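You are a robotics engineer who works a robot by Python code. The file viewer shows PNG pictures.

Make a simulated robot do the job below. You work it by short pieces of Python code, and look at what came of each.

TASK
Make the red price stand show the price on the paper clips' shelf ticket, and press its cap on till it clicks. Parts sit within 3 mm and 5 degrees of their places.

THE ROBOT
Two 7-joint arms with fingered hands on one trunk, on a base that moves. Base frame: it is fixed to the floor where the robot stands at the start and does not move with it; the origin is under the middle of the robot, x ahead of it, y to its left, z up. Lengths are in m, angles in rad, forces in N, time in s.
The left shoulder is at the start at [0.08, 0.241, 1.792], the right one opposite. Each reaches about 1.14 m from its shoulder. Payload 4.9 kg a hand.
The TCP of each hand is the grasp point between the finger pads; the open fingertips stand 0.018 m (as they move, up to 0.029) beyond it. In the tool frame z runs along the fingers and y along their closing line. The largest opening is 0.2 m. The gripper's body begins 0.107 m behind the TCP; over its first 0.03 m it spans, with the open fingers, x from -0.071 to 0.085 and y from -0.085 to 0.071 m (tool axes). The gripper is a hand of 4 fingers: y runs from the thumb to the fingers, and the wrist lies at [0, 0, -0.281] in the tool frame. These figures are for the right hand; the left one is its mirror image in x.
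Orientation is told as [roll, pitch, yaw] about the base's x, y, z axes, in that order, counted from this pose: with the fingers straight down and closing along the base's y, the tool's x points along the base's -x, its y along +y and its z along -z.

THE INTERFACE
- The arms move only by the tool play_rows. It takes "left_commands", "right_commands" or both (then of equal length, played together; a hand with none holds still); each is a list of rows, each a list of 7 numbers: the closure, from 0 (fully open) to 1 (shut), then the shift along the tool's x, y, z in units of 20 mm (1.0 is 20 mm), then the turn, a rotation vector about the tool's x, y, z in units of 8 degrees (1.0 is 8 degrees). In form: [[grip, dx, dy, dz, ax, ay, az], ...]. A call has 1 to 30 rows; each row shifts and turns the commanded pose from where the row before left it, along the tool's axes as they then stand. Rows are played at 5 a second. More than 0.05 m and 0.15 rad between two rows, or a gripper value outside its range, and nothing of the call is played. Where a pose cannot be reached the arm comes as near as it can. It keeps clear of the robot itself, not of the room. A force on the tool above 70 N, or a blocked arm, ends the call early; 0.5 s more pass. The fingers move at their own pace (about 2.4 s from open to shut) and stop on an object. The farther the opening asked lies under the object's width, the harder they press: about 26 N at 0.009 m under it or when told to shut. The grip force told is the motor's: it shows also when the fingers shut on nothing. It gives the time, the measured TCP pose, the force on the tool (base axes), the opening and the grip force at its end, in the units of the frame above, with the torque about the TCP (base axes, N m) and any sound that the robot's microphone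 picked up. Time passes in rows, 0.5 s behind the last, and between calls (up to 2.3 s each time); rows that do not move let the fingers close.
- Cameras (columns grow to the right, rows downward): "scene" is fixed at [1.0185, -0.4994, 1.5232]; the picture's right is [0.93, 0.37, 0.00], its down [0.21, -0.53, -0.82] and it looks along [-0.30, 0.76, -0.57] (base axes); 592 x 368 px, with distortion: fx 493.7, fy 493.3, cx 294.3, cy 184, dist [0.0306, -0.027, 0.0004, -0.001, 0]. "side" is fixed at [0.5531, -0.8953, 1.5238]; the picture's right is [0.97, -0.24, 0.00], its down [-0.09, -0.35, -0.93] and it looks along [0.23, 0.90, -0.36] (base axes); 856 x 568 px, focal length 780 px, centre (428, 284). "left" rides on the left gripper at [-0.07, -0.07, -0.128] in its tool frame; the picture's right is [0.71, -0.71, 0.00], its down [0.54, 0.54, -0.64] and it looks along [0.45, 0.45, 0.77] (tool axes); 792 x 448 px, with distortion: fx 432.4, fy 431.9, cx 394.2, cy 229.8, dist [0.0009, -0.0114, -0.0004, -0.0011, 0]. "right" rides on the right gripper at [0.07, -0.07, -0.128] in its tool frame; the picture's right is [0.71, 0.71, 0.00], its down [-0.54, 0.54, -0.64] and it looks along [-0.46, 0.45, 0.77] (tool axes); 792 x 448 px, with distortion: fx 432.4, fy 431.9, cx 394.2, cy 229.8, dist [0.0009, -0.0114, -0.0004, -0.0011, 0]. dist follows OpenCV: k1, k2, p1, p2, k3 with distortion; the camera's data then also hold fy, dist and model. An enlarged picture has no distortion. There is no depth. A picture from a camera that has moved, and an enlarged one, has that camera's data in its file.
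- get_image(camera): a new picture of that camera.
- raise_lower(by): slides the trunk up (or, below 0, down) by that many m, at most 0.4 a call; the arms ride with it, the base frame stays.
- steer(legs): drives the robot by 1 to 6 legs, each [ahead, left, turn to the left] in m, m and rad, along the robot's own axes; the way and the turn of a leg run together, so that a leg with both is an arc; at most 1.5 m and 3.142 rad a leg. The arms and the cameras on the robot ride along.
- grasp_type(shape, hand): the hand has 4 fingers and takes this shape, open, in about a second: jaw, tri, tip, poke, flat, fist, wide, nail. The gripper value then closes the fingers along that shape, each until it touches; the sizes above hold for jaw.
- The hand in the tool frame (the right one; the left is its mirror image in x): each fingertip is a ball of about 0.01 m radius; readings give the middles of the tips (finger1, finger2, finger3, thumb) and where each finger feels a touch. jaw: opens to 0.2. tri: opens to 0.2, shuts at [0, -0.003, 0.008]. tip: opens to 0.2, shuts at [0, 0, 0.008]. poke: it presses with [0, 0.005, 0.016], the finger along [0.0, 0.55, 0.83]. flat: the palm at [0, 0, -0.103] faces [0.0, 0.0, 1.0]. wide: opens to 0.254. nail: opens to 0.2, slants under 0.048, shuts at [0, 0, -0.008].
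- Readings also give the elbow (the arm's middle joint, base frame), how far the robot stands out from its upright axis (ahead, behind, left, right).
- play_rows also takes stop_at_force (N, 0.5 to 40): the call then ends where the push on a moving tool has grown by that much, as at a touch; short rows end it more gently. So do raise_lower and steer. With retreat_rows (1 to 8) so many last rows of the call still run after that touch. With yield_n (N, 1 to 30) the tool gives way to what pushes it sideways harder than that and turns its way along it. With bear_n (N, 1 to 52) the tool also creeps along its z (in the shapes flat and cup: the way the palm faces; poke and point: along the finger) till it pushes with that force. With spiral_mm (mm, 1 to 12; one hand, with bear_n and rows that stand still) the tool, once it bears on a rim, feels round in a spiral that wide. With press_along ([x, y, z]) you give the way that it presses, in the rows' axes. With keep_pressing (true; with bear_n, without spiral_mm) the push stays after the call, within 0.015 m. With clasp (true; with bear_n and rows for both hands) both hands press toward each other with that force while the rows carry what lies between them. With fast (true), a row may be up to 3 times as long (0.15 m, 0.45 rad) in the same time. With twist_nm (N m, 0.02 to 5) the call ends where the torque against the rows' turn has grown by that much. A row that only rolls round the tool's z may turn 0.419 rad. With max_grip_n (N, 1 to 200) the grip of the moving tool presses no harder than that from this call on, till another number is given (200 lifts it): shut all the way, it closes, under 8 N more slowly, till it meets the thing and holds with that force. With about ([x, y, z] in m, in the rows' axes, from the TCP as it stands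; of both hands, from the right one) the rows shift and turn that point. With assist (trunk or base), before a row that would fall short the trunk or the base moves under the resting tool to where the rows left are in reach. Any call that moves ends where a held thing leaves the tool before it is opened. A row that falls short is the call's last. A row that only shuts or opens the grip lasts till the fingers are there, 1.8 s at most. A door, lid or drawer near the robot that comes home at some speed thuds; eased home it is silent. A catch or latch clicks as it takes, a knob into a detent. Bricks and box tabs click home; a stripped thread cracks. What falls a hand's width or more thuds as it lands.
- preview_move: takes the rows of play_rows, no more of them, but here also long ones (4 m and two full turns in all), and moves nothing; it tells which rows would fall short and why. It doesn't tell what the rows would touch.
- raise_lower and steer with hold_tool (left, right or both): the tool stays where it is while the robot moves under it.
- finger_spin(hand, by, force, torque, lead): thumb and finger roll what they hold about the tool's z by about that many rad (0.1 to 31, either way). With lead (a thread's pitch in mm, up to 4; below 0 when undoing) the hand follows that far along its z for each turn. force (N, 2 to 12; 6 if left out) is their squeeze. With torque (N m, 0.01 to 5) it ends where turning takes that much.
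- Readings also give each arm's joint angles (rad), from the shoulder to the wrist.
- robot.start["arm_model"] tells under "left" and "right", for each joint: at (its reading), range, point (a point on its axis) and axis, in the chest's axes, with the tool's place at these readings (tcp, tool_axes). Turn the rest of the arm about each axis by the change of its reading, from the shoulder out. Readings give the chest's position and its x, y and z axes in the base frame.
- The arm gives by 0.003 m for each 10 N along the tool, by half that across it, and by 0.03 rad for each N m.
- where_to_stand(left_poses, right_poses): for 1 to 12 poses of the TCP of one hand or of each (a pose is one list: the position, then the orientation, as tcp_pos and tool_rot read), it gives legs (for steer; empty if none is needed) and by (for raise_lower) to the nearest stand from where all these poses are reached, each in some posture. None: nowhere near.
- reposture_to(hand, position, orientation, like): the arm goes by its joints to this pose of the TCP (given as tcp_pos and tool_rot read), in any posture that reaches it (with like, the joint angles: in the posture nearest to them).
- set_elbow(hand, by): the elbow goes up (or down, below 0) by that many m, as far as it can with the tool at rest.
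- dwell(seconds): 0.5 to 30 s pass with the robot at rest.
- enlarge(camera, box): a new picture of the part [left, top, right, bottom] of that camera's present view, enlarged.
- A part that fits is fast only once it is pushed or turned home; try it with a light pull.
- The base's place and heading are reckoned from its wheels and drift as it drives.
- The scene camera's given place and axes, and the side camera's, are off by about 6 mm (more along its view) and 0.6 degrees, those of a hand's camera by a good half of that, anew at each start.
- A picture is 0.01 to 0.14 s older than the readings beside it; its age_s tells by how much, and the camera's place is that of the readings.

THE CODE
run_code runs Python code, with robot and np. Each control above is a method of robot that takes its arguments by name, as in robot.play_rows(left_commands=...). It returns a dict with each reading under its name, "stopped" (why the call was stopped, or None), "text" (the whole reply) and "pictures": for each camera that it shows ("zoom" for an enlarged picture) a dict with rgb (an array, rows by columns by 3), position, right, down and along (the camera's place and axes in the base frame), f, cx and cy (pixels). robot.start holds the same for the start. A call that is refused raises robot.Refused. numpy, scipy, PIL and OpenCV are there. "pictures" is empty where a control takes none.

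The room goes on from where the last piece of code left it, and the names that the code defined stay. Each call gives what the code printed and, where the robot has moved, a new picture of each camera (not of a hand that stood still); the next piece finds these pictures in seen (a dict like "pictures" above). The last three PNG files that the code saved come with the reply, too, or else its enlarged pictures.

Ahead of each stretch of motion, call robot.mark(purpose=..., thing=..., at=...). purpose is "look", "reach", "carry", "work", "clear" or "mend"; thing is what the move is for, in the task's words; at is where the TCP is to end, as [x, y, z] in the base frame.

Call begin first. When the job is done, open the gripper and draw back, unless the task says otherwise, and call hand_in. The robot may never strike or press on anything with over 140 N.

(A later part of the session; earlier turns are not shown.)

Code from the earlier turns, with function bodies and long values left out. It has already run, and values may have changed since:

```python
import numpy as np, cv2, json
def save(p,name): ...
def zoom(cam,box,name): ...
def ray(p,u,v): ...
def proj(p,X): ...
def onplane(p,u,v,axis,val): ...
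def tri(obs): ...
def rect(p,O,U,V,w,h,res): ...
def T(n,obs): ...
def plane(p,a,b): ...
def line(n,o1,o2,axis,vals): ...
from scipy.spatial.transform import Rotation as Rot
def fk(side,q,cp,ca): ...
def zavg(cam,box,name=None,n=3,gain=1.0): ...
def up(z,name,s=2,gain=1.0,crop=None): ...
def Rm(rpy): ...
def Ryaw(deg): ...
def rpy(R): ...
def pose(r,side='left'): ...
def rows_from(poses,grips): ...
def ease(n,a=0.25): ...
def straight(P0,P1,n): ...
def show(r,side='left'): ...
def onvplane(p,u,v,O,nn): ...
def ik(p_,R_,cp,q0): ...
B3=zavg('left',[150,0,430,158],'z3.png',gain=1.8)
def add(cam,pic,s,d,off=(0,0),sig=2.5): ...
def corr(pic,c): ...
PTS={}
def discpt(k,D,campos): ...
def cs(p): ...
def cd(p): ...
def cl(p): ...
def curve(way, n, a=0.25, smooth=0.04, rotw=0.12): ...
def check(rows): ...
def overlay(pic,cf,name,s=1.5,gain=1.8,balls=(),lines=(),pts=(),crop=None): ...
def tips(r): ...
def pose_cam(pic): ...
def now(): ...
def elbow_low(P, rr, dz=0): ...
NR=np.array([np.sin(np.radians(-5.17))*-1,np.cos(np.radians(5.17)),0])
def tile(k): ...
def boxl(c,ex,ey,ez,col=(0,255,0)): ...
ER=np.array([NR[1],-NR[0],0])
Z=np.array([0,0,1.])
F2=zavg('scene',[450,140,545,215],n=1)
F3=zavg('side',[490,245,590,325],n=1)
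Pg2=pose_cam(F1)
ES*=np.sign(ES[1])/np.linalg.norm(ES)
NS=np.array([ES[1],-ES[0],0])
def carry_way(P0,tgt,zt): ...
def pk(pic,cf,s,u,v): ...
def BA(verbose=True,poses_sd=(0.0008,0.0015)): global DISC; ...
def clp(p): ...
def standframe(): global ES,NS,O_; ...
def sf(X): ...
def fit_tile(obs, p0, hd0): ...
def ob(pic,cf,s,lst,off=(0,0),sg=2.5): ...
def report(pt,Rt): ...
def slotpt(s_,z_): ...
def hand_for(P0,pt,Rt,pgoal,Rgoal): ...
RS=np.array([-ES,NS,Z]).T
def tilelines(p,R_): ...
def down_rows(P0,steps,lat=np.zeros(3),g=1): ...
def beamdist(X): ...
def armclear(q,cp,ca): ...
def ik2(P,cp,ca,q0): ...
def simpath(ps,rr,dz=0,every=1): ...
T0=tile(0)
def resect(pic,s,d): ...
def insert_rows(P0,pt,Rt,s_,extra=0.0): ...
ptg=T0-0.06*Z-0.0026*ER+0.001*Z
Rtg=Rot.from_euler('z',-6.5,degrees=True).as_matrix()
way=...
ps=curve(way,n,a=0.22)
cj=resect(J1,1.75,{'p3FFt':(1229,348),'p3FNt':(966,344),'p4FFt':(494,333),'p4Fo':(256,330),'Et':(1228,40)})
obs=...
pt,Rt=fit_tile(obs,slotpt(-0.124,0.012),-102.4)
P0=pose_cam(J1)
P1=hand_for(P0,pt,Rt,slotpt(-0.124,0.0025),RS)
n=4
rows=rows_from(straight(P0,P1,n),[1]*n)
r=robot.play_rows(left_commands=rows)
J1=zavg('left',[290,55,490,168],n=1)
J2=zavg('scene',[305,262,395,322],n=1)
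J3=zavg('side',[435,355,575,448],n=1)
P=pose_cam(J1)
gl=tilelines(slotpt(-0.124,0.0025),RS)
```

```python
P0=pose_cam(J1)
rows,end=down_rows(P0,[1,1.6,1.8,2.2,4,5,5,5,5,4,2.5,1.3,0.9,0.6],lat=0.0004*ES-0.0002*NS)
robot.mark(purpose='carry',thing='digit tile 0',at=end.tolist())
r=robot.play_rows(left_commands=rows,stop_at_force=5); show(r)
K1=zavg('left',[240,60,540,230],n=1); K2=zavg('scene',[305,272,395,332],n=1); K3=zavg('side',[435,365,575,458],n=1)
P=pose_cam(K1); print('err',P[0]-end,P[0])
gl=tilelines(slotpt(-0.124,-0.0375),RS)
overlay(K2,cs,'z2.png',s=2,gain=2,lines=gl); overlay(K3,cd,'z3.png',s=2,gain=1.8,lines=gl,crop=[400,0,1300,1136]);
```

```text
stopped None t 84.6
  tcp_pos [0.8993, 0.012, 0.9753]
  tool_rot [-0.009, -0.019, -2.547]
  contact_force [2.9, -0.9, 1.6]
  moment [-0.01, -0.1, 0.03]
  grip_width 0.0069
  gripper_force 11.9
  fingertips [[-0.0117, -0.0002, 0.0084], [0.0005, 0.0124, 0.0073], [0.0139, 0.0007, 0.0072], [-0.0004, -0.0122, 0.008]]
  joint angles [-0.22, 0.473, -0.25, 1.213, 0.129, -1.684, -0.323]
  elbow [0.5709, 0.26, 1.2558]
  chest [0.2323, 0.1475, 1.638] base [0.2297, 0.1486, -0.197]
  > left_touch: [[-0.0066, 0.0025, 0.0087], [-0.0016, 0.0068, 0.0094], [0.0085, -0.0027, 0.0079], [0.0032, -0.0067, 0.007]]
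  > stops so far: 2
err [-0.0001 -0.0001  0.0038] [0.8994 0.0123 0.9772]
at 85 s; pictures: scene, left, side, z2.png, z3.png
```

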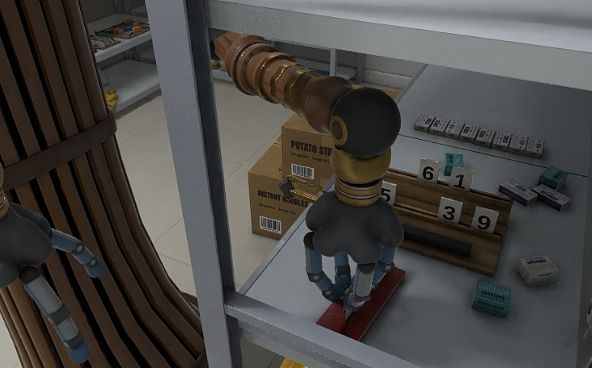

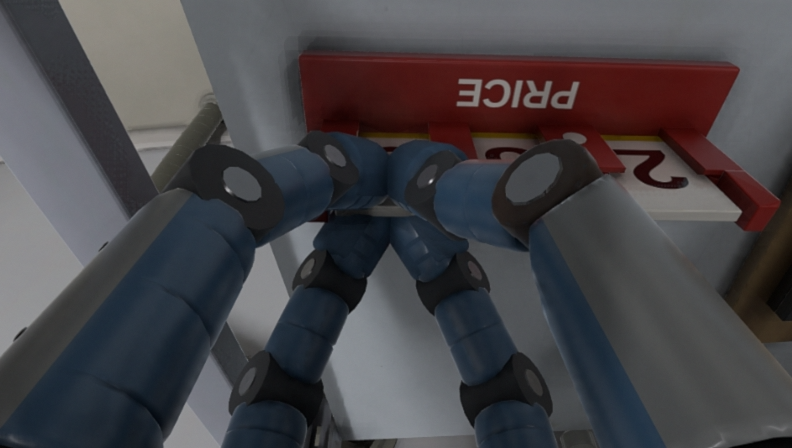

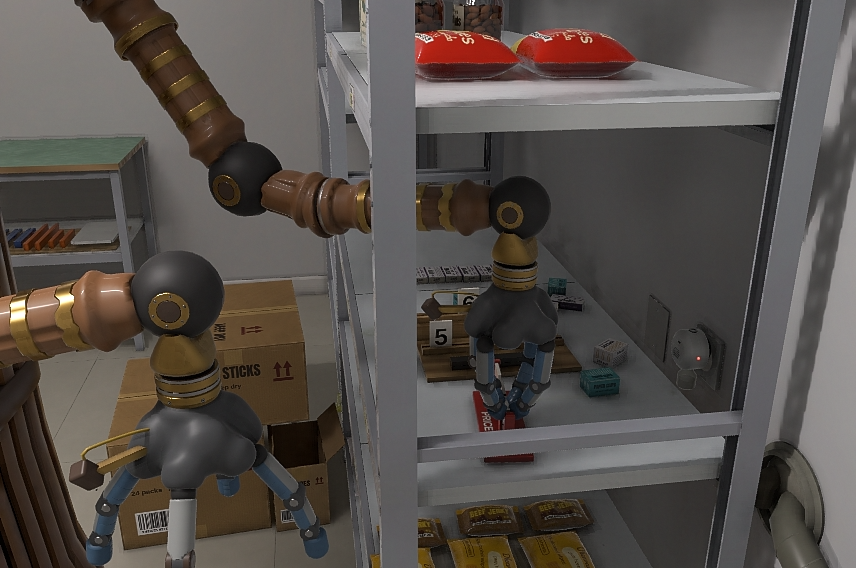

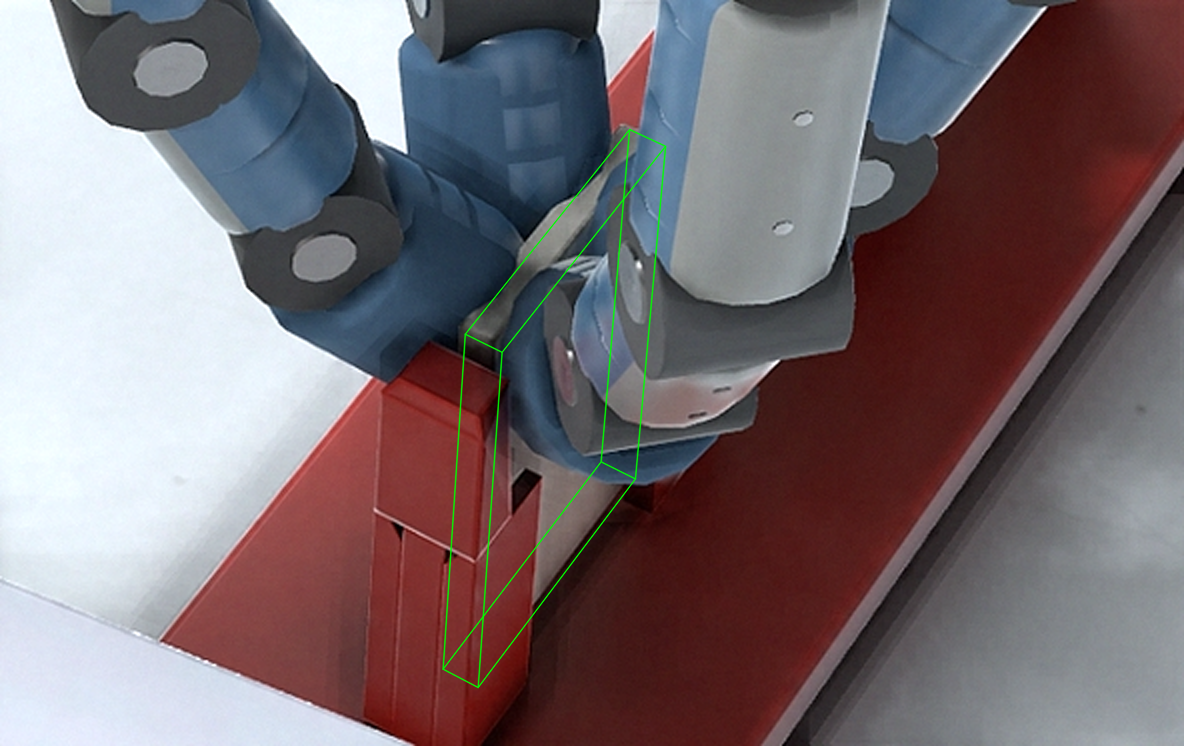

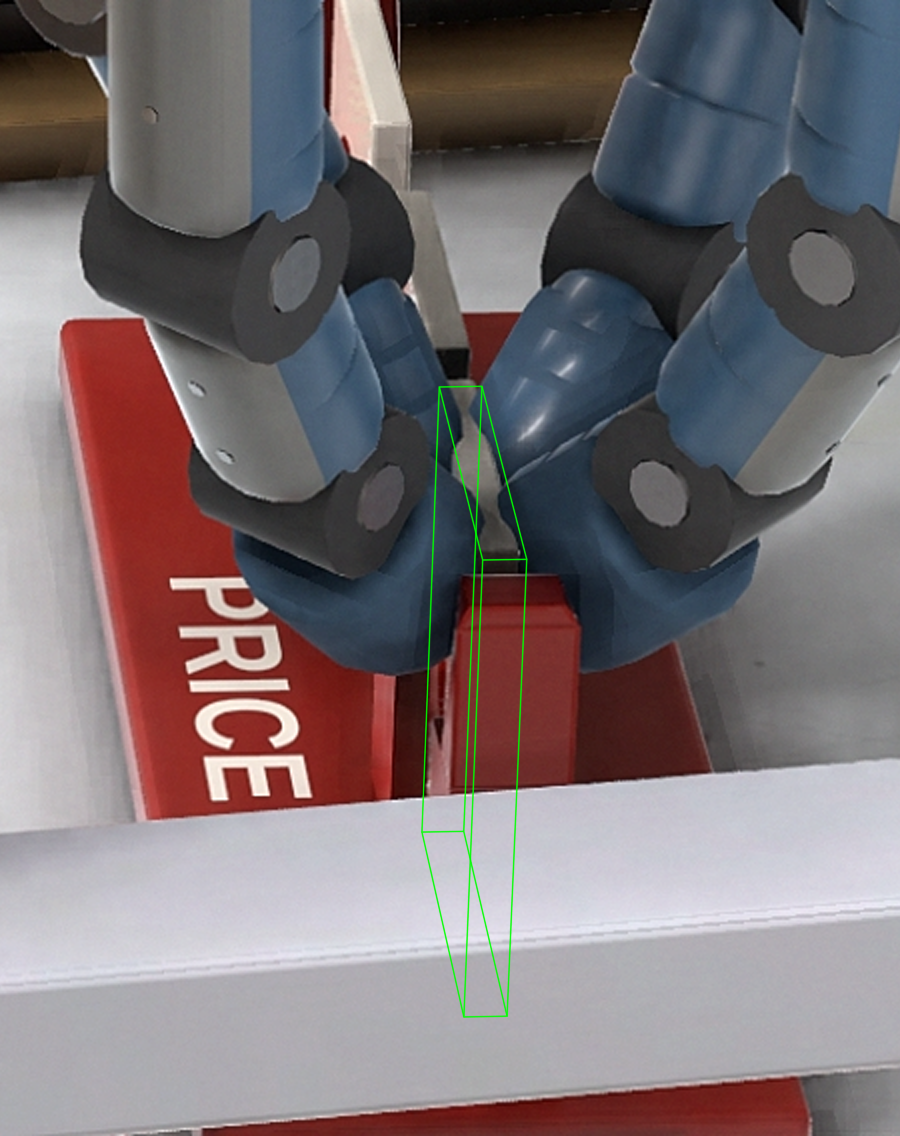

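```python
def disc_rz(X,P):
    t=P[1].T@(X-P[0]); return np.round(t,4)
# fingers shut on a tile (pictures F2,F3 at tile 2)
for nm,a,b in [('mid',(790,296),(864,229)),('dist',(675,401),(742,399))]:
    X,e=tri([pk(F2,cs,2,*a),pk(F3,cd,1.5,*b)]); print('shut',nm,disc_rz(X,Pg2),np.round(e,4))
# same boxes, fingers at 0.047
for nm,a,b in [('mid',(861,342),(957,242)),('dist',(748,467),(856,431))]:
    X,e=tri([pk(F2,cs,2,*a),pk(F3,cd,1.5,*b)]); print('0.047',nm,disc_rz(X,Pg2),np.round(e,4))
for k in ['cFLt','cBLt','cBRt','cFLb','bdT','railL','t9BL','t0BR']: print(k,PTS[k])
EC=PTS['cBRt']-PTS['cBLt']; LC=np.linalg.norm(EC); EC/=LC; EC[2]=0; NC=np.array([-EC[1],EC[0],0])
CAP=(PTS['cBRt']+PTS['cBLt'])/2-0.01*NC; print('cap',CAP,LC,np.degrees(np.arctan2(EC[1],EC[0])),'to tile fronts',(PTS['t9BL']-CAP)@NC-0.005,'to rail',(PTS['railL']-CAP)@NC)
M1=zavg('side',[440,340,560,380],n=2); M2=zavg('scene',[400,228,490,268],n=2)
capl=lambda c,R_: boxl(c+R_[:,2]*0.008,0.089*R_[:,0],0.01*R_[:,1],0.008*R_[:,2])
RC=np.array([EC,NC,Z]).T
overlay(M2,cs,'z2.png',s=2,gain=3,lines=capl(CAP-0.016*Z,RC));
up(B3,'z1.png',5,3.0,crop=[300,200,440,400])
```

```text
shut mid [-0.054  -0.0128 -0.0569] [0. 0.]
shut dist [-0.0322 -0.0102 -0.0204] [0.0004 0.0004]
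0.047 mid [-0.0705 -0.0112 -0.0575] [0.0002 0.0002]
0.047 dist [-0.0541 -0.0108 -0.02  ] [0.0001 0.0001]
cFLt [0.886  0.2458 0.9351]
cBLt [0.888  0.2657 0.9352]
cBRt [1.0649 0.2491 0.9353]
cFLb [0.886  0.2457 0.9197]
bdT [0.839  0.2307 0.9189]
railL [0.8521 0.3138 0.92  ]
t9BL [1.0574 0.3067 0.9797]
t0BR [0.9696 0.3151 0.9797]
cap [0.9755 0.2475 0.9353] 0.17776621113709754 -5.348916842183047 to tile fronts 0.061628722890951414 to rail 0.05458048893982474
at 85 s; pictures: z2.png, z1.png
```

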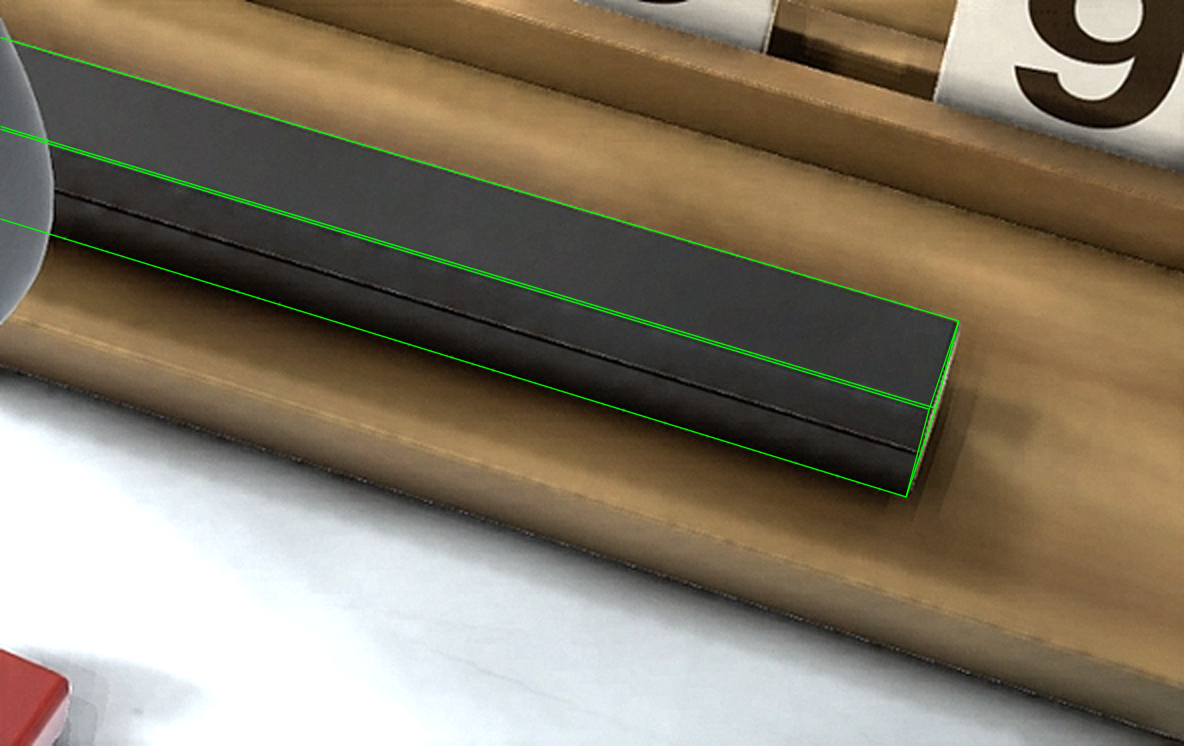

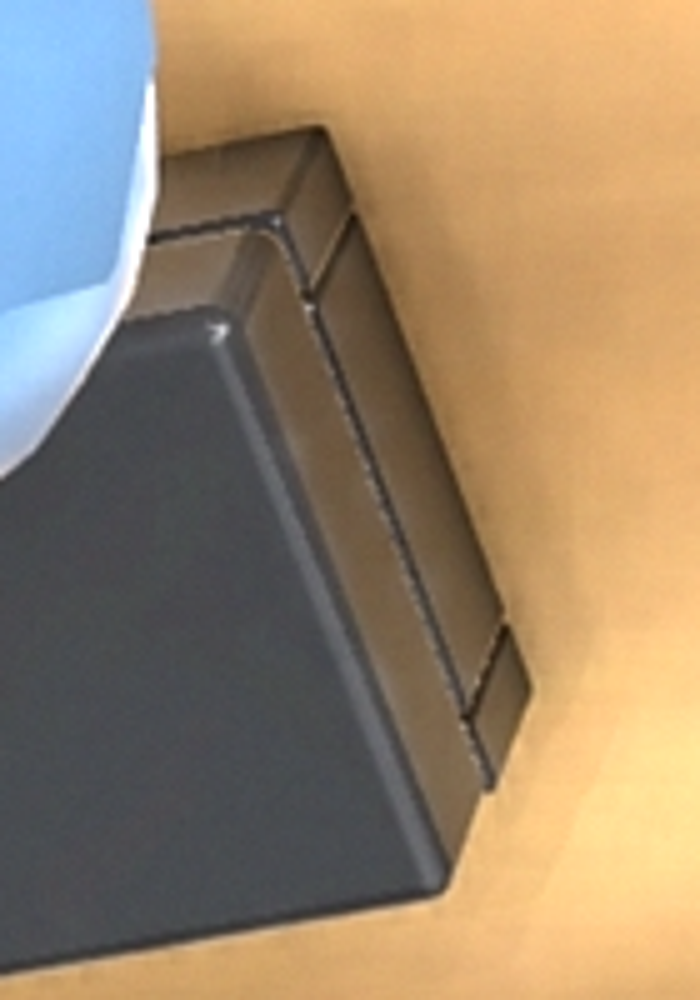

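```python
robot.mark(purpose='clear',thing='digit tile 0',at=[0.8994,0.0123,0.976])
r=robot.play_rows(left_commands=[[0.915,0,0,0,0,0,0]]); show(r)
P0=now(); YC=-50.35
HC=np.r_[(CAP-0.001*NC)[:2],0.956]
way=[P0,(P0[0]+[0,0,0.02],P0[1]),(P0[0]+[0.004,0.012,0.035],Ryaw(-141)),(np.array([0.945,0.12,1.012]),Ryaw(-97)),(np.array([0.971,0.215,0.998]),Ryaw(-57)),(np.r_[HC[:2]+[0,-0.003],0.974],Ryaw(YC)),(HC,Ryaw(YC))]
n=24; ps=curve(way,n,a=0.22); rows=rows_from(ps,[0.915]*5+[0.78]*(n-5)); print(check(rows)); simpath(ps,r,every=2)
if not r['stopped'] and check(rows)[1]<0.15:
    robot.mark(purpose='reach',thing='cap',at=HC.tolist())
    r=robot.play_rows(left_commands=rows); show(r)
    E1=zavg('left',[130,60,660,260],n=1); E2=zavg('scene',[365,180,485,260],n=1); E3=zavg('side',[440,300,565,385],n=1)
    P=pose_cam(E1); print('err',P[0]-HC,np.degrees(rpy(P[1])))
    cll=capl(CAP-0.016*Z,RC)
    overlay(E1,cl,'z1.png',s=1.75,gain=2.5,lines=cll,pts=[CAP,np.r_[P[0][:2],CAP[2]]]); overlay(E2,cs,'z2.png',s=2,gain=2.2,lines=cll); overlay(E3,cd,'z3.png',gain=2.2,lines=cll)
```

```text
stopped None t 85.9
  tcp_pos [0.8972, 0.0128, 0.9764]
  tool_rot [-0.01, -0.021, -2.547]
  contact_force [0.4, -0.1, 0.4]
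  moment [0.0, 0.04, -0.02]
  grip_width 0.0171
  gripper_force 0.0
  fingertips [[-0.0167, -0.0012, 0.0079], [0.001, 0.0177, 0.0092], [0.0204, 0.0001, 0.0086], [0.0003, -0.0167, 0.0079]]
  joint angles [-0.22, 0.473, -0.25, 1.213, 0.129, -1.686, -0.323]
  elbow [0.5709, 0.26, 1.2558]
  chest [0.232, 0.1475, 1.638] base [0.2297, 0.1486, -0.197]
  > left_mean force: [1.26, -0.32, 0.14]
  > right_mean force: [0.03, 0.04, -0.2]
  > stops so far: 2
(np.float64(0.017563977493931685), np.float64(0.11738464317367084))
[0.8975 0.0115 0.9766] q6 -1.68 q3 -0.25 q7 -0.33 forearm/elbow to beam (np.float64(0.105), np.float64(0.179))
[0.8975 0.0115 0.9849] q6 -1.7 q3 -0.25 q7 -0.32 forearm/elbow to beam (np.float64(0.1), np.float64(0.178))
[0.8987 0.0151 1.0053] q6 -1.74 q3 -0.24 q7 -0.3 forearm/elbow to beam (np.float64(0.089), np.float64(0.181))
[0.9076 0.0384 1.0118] q6 -1.76 q3 -0.21 q7 -0.17 forearm/elbow to beam (np.float64(0.087), np.float64(0.188))
[0.9205 0.0651 1.0119] q6 -1.76 q3 -0.16 q7 -0.02 forearm/elbow to beam (np.float64(0.089), np.float64(0.189))
[0.9342 0.0935 1.012 ] q6 -1.77 q3 -0.11 q7 0.15 forearm/elbow to beam (np.float64(0.09), np.float64(0.189))
[0.9457 0.1219 1.012 ] q6 -1.77 q3 -0.06 q7 0.3 forearm/elbow to beam (np.float64(0.091), np.float64(0.189))
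[0.9549 0.1506 1.0104] q6 -1.77 q3 -0.01 q7 0.47 forearm/elbow to beam (np.float64(0.093), np.float64(0.19))
[0.9631 0.1799 1.0063] q6 -1.76 q3 0.05 q7 0.64 forearm/elbow to beam (np.float64(0.097), np.float64(0.191))
[0.9698 0.2089 0.9997] q6 -1.75 q3 0.09 q7 0.77 forearm/elbow to beam (np.float64(0.101), np.float64(0.192))
[0.9748 0.2378 0.983 ] q6 -1.71 q3 0.12 q7 0.85 forearm/elbow to beam (np.float64(0.11), np.float64(0.194))
[0.9754 0.2458 0.9641] q6 -1.66 q3 0.13 q7 0.85 forearm/elbow to beam (np.float64(0.12), np.float64(0.195))
[0.9754 0.2465 0.956 ] q6 -1.64 q3 0.13 q7 0.85 forearm/elbow to beam (np.float64(0.124), np.float64(0.195))
stopped None t 91.9
  tcp_pos [0.9777, 0.2467, 0.9549]
  tool_rot [0.002, 0.001, -0.876]
  contact_force [-0.2, 0.0, 1.0]
  moment [-0.02, 0.06, 0.03]
  grip_width 0.0448
  gripper_force 0.1
  fingertips [[-0.0311, 0.0001, 0.0081], [-0.0002, 0.0313, 0.0081], [0.032, 0.0, 0.0081], [0.0002, -0.0319, 0.0075]]
  joint angles [-0.086, 0.415, 0.131, 1.241, -0.054, -1.651, 0.852]
  elbow [0.5638, 0.3132, 1.2417]
  chest [0.2323, 0.1495, 1.6375] base [0.2297, 0.1486, -0.197]
  > stops so far: 2
err [ 0.0012  0.0009 -0.0017] [  0.0067   0.2086 -50.2394]
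at 92 s; pictures: scene, left, side, z1.png, z2.png, z3.png
```

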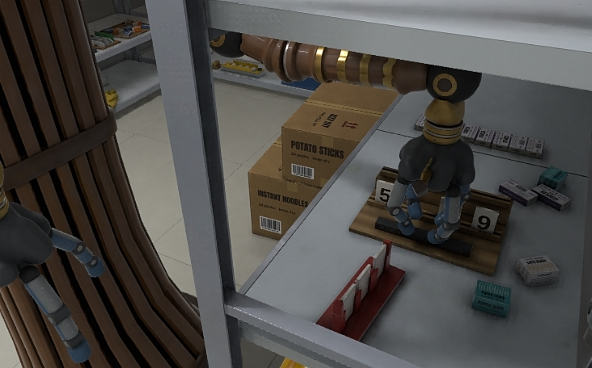

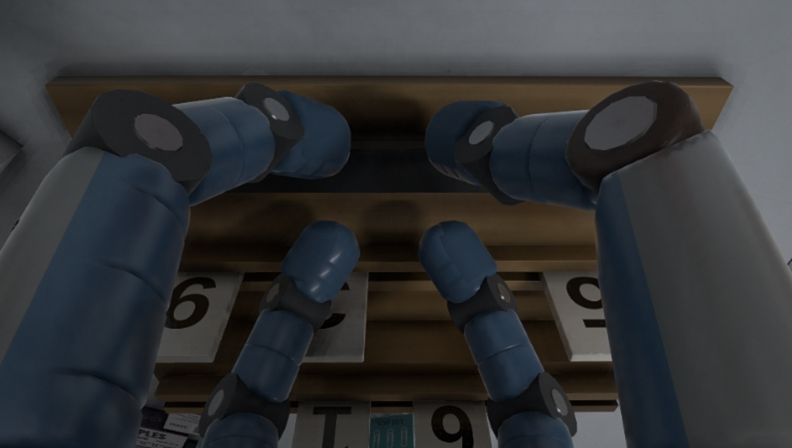

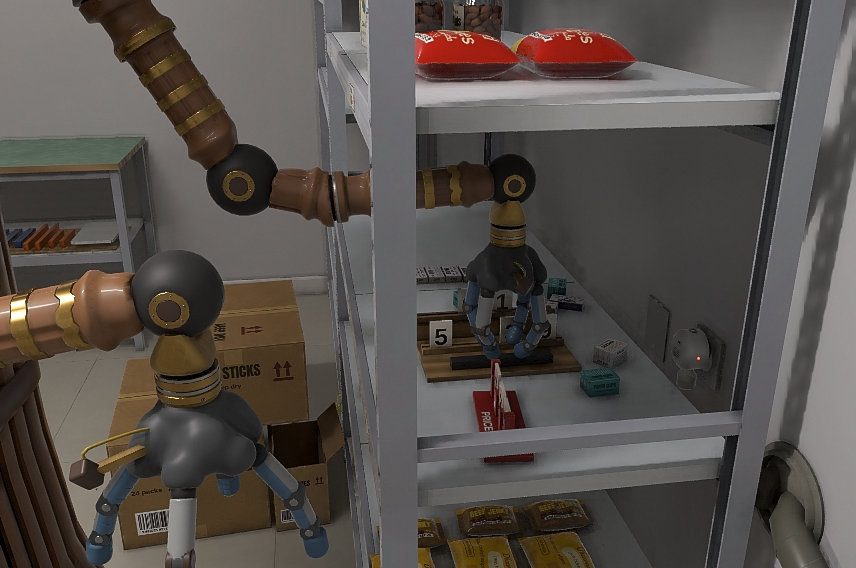

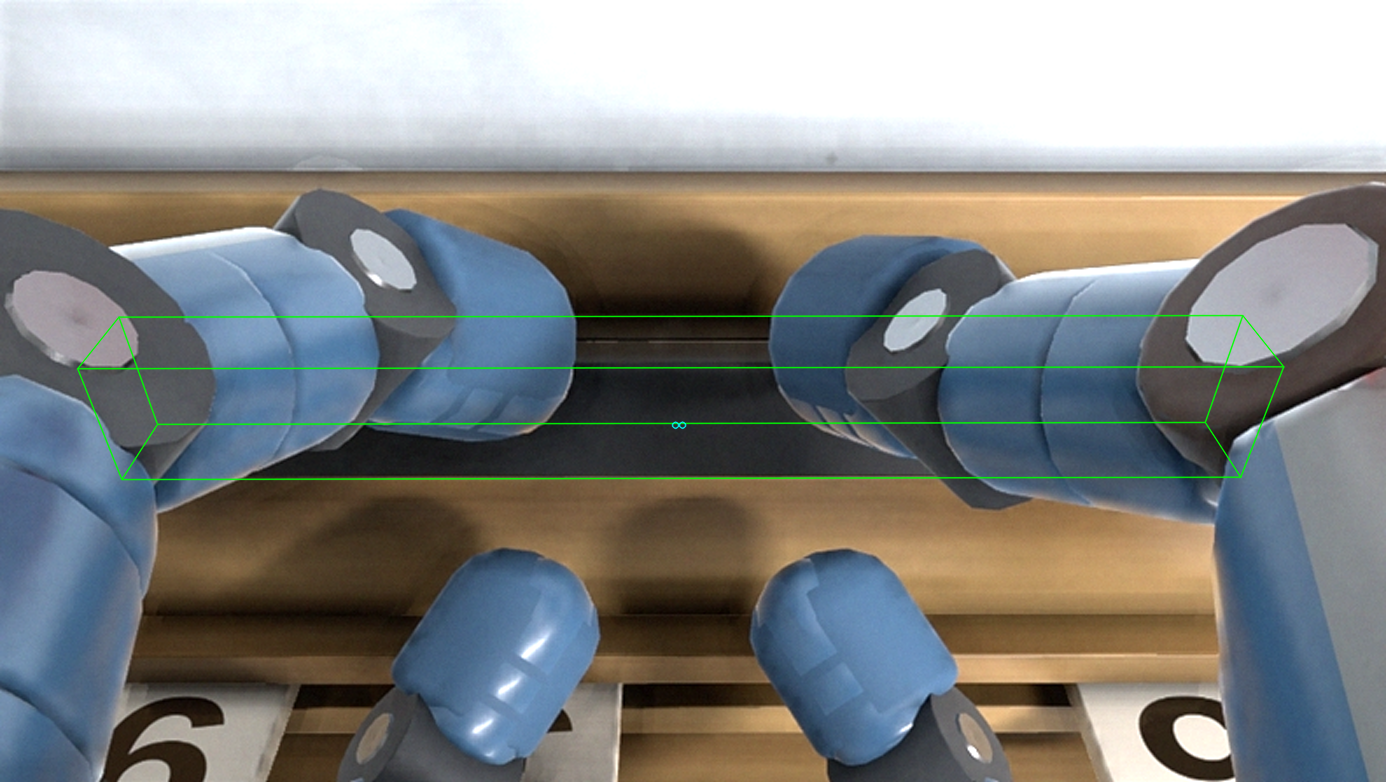

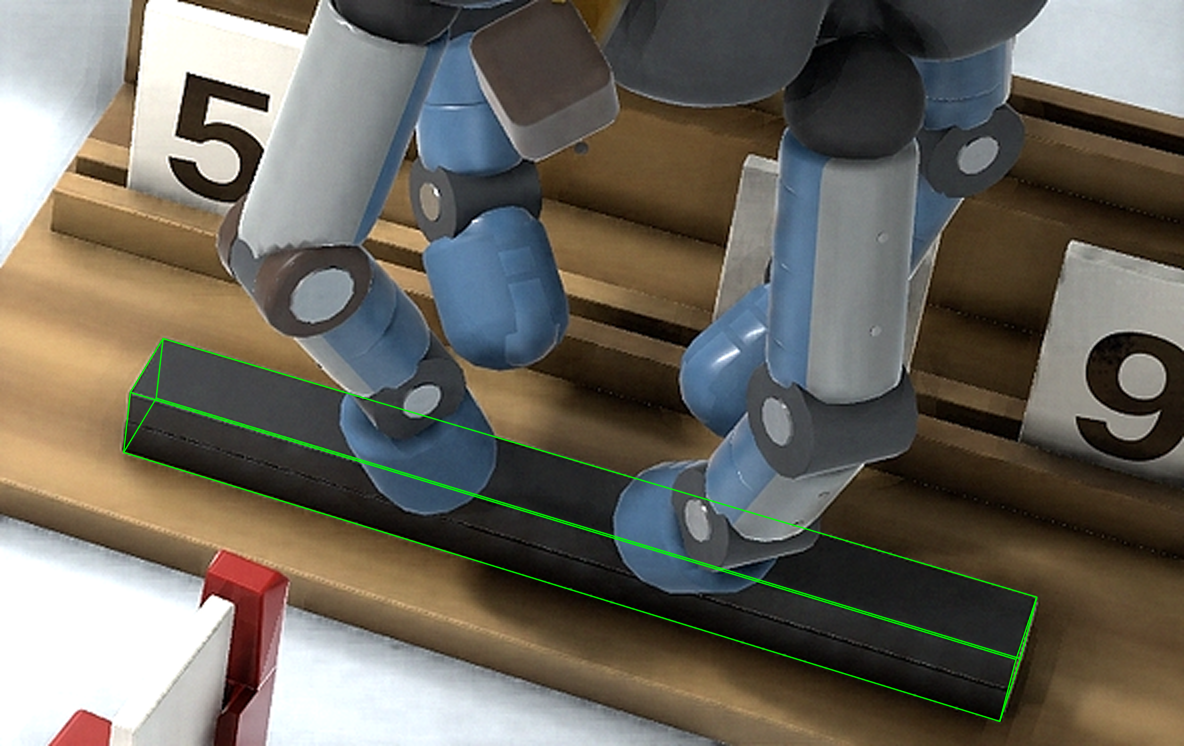

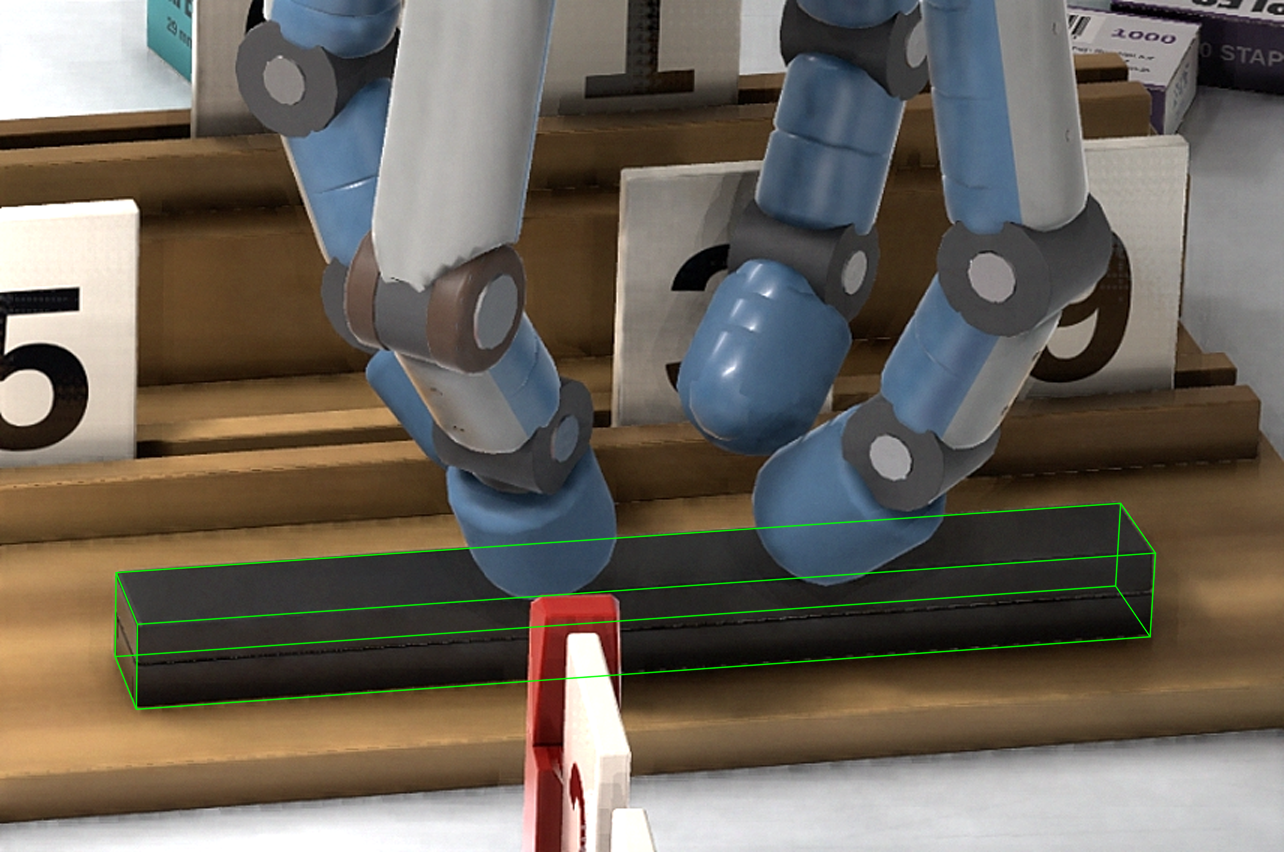

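```python
N2=zavg('scene',[315,235,415,345],n=2); N3=zavg('side',[435,350,575,443],n=1)
gl=sum([tilelines(slotpt(s_,-0.0375),RS) for s_ in (-0.016,-0.074,-0.124)],[])
sp=[PTS[k] for k in PTS if k[0]=='p']
overlay(N2,cs,'z1.png',s=3,gain=2,lines=gl,pts=sp,crop=[400,0,1400,1119]); overlay(N3,cd,'z2.png',s=2,gain=1.8,lines=gl,crop=[400,0,1300,1136])
P0=pose_cam(E1)
rows,end=down_rows(P0,[2.5,4,4,3,2,1.5,1.2,1.2,1.1,1.0],lat=-0.001*EC-0.0005*NC,g=0.78); print(end)
robot.mark(purpose='reach',thing='cap',at=end.tolist())
r=robot.play_rows(left_commands=rows,stop_at_force=3); show(r)
P=now(); print(P[0])
E3=zavg('side',[440,305,565,390],n=1); overlay(E3,cd,'z3.png',gain=2.2,lines=cll);
```

```text
[0.9755 0.247  0.9328]
stopped None t 94.4
  tcp_pos [0.9756, 0.2478, 0.9334]
  tool_rot [0.002, 0.001, -0.878]
  contact_force [0.5, 0.7, -0.2]
  moment [0.01, 0.02, -0.02]
  grip_width 0.0448
  gripper_force 0.0
  fingertips [[-0.0311, 0.0001, 0.0081], [-0.0002, 0.0313, 0.0081], [0.032, 0.0, 0.0081], [0.0002, -0.0319, 0.0075]]
  joint angles [-0.082, 0.414, 0.133, 1.192, -0.054, -1.6, 0.852]
  elbow [0.5647, 0.3179, 1.2424]
  chest [0.2323, 0.1495, 1.6375] base [0.2297, 0.1486, -0.197]
  > stops so far: 2
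[0.975  0.2488 0.9339]
at 94 s; pictures: scene, left, side, z1.png, z2.png, z3.png
```

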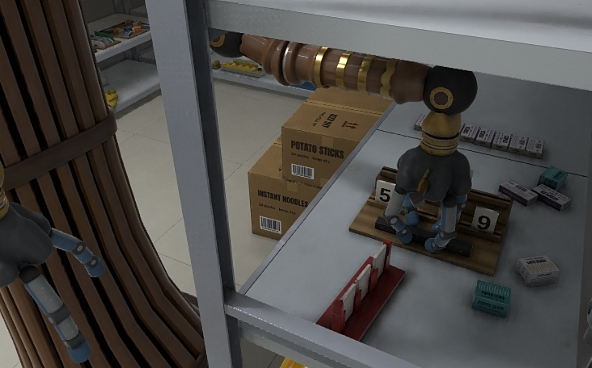

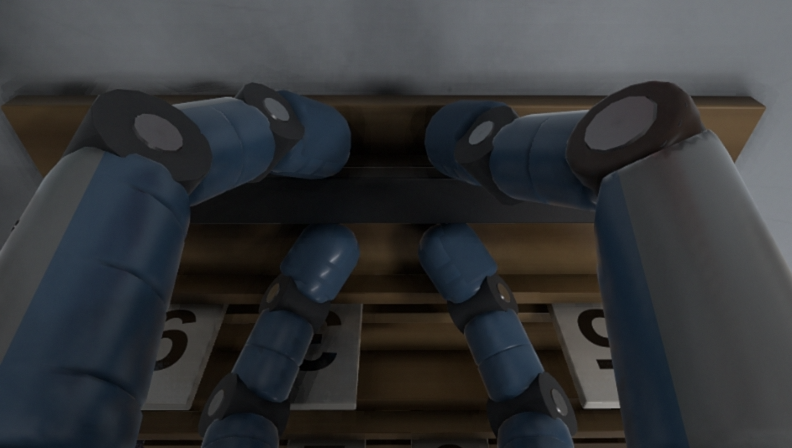

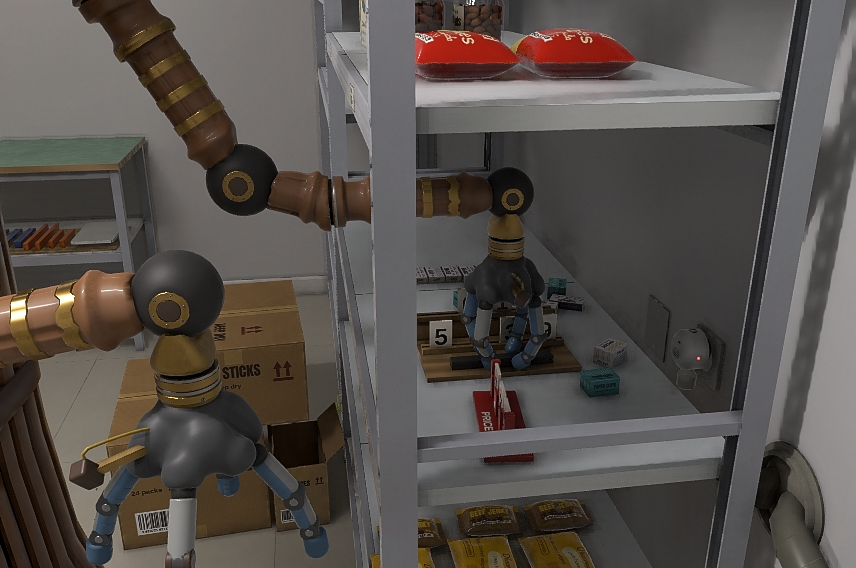

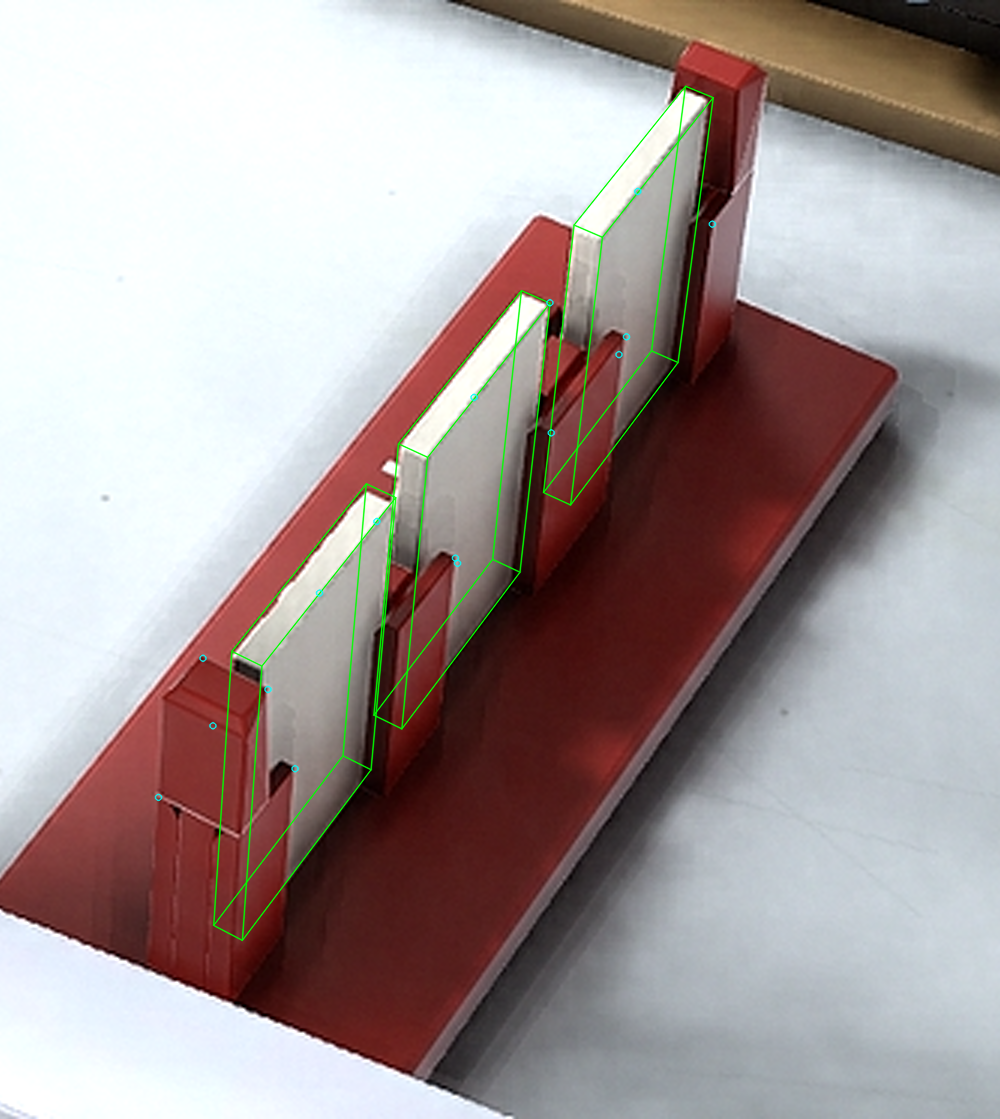

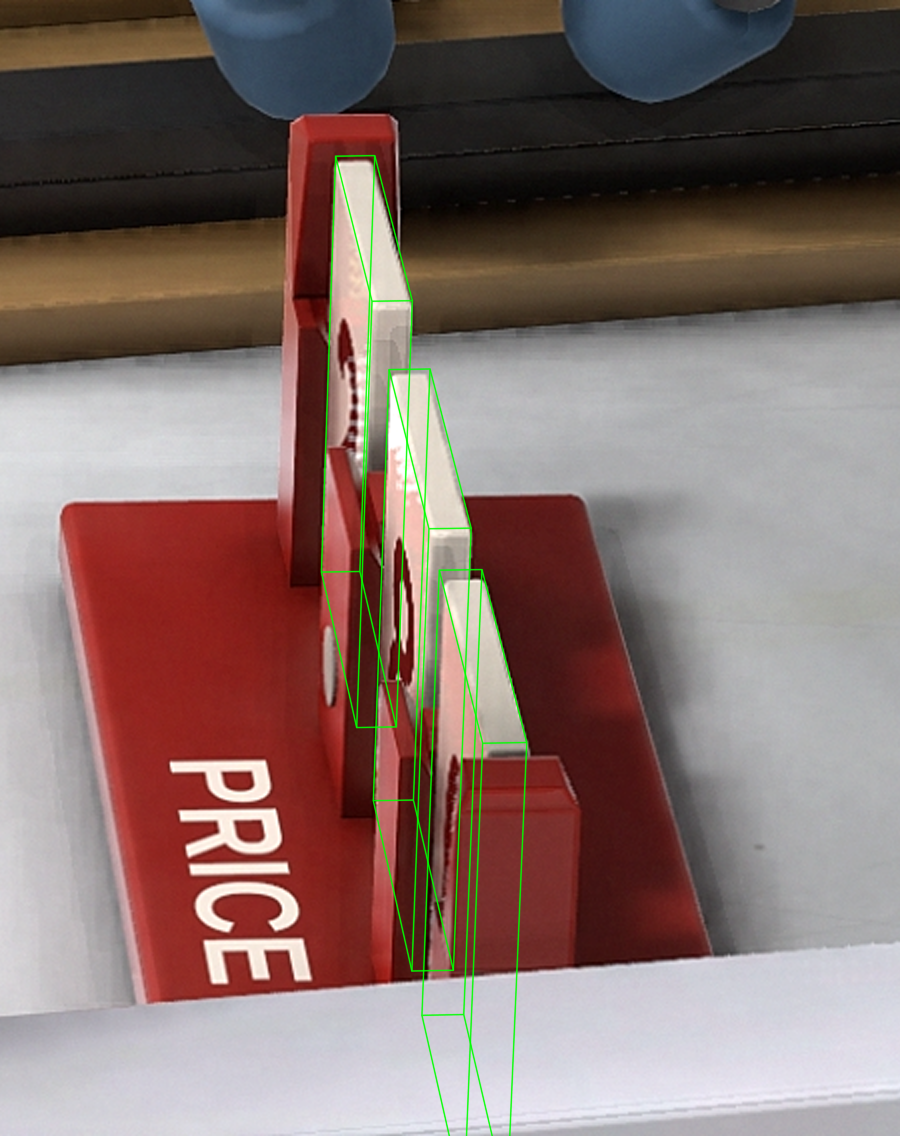

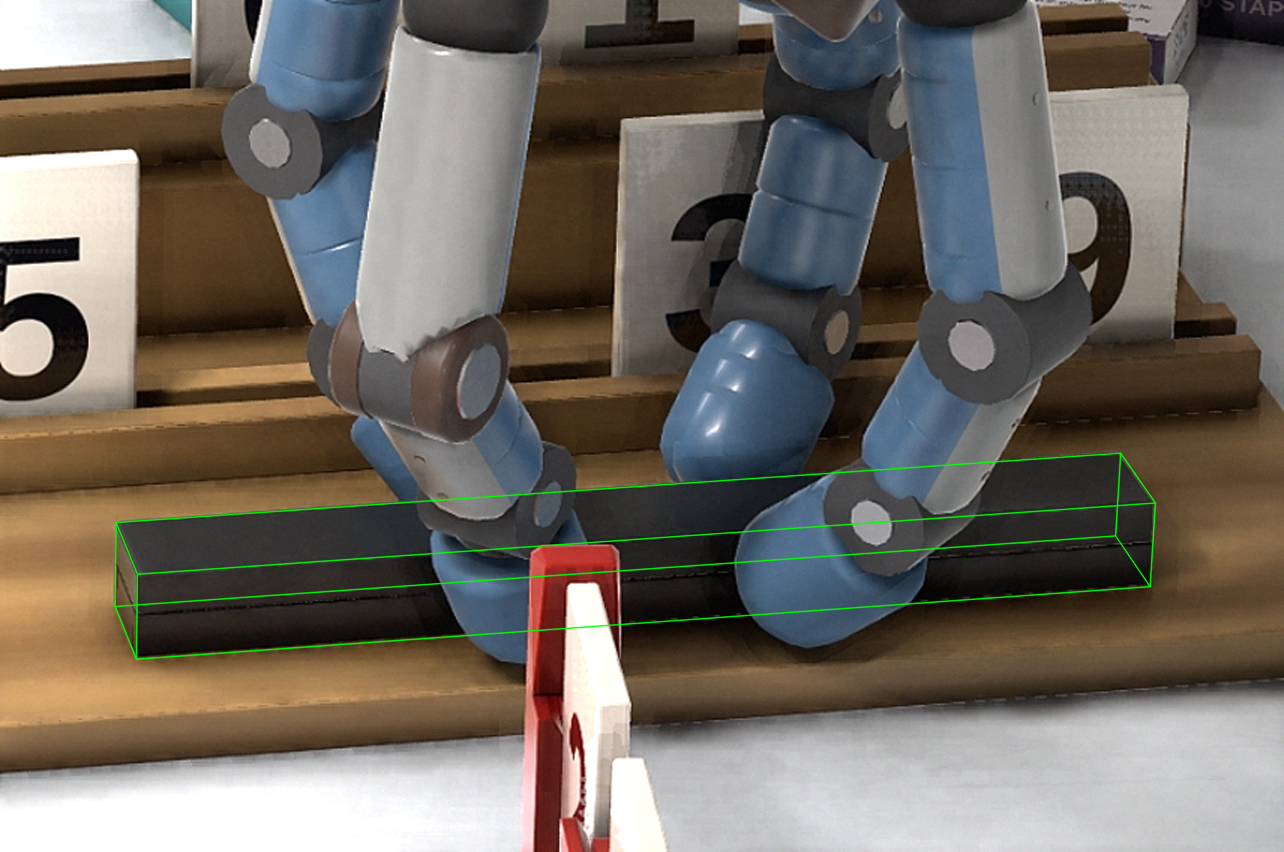

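```python
P0=now(); d=-0.0012*Z-0.0006*NC
rows=rows_from([P0,(P0[0]+d,P0[1])],[0.8])+[[1,0,0,0,0,0,0],[1,0,0,0,0,0,0]]
robot.mark(purpose='reach',thing='cap',at=(P0[0]+d).tolist())
r=robot.play_rows(left_commands=rows,max_grip_n=16); show(r)
E3=zavg('side',[440,305,565,390],n=1); E2=zavg('scene',[365,190,485,270],n=1)
overlay(E3,cd,'z3.png',gain=2.2,lines=cll); overlay(E2,cs,'z2.png',s=2,gain=2.2,lines=cll);
Pc=now(); print(Pc[0],np.degrees(rpy(Pc[1])))
```

```text
stopped None t 96.2
  tcp_pos [0.9751, 0.2475, 0.9312]
  tool_rot [0.002, 0.001, -0.878]
  contact_force [-0.1, -0.4, -0.4]
  moment [-0.06, 0.02, -0.01]
  grip_width 0.0342
  gripper_force 16.4
  fingertips [[-0.0206, -0.0029, 0.0048], [0.0032, 0.0193, 0.0051], [0.0227, 0.0037, 0.0059], [0.0001, -0.0229, 0.0059]]
  joint angles [-0.084, 0.414, 0.131, 1.189, -0.054, -1.597, 0.852]
  elbow [0.5647, 0.3179, 1.2424]
  chest [0.2323, 0.1495, 1.6375] base [0.2297, 0.1486, -0.197]
  > left_mean force: [0.02, -0.18, -0.1]
  > left_touch: [[-0.0167, 0.0007, 0.0048], [-0.0014, 0.0148, 0.0045], [0.0177, -0.0016, 0.0058], [0.0053, -0.0178, 0.0057]]
  > right_mean force: [0.19, 0.16, -0.36]
  > stops so far: 2
[0.9751 0.2466 0.9319] [  0.1253   0.004  -50.2644]
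at 96 s; pictures: scene, left, side, z3.png, z2.png
```

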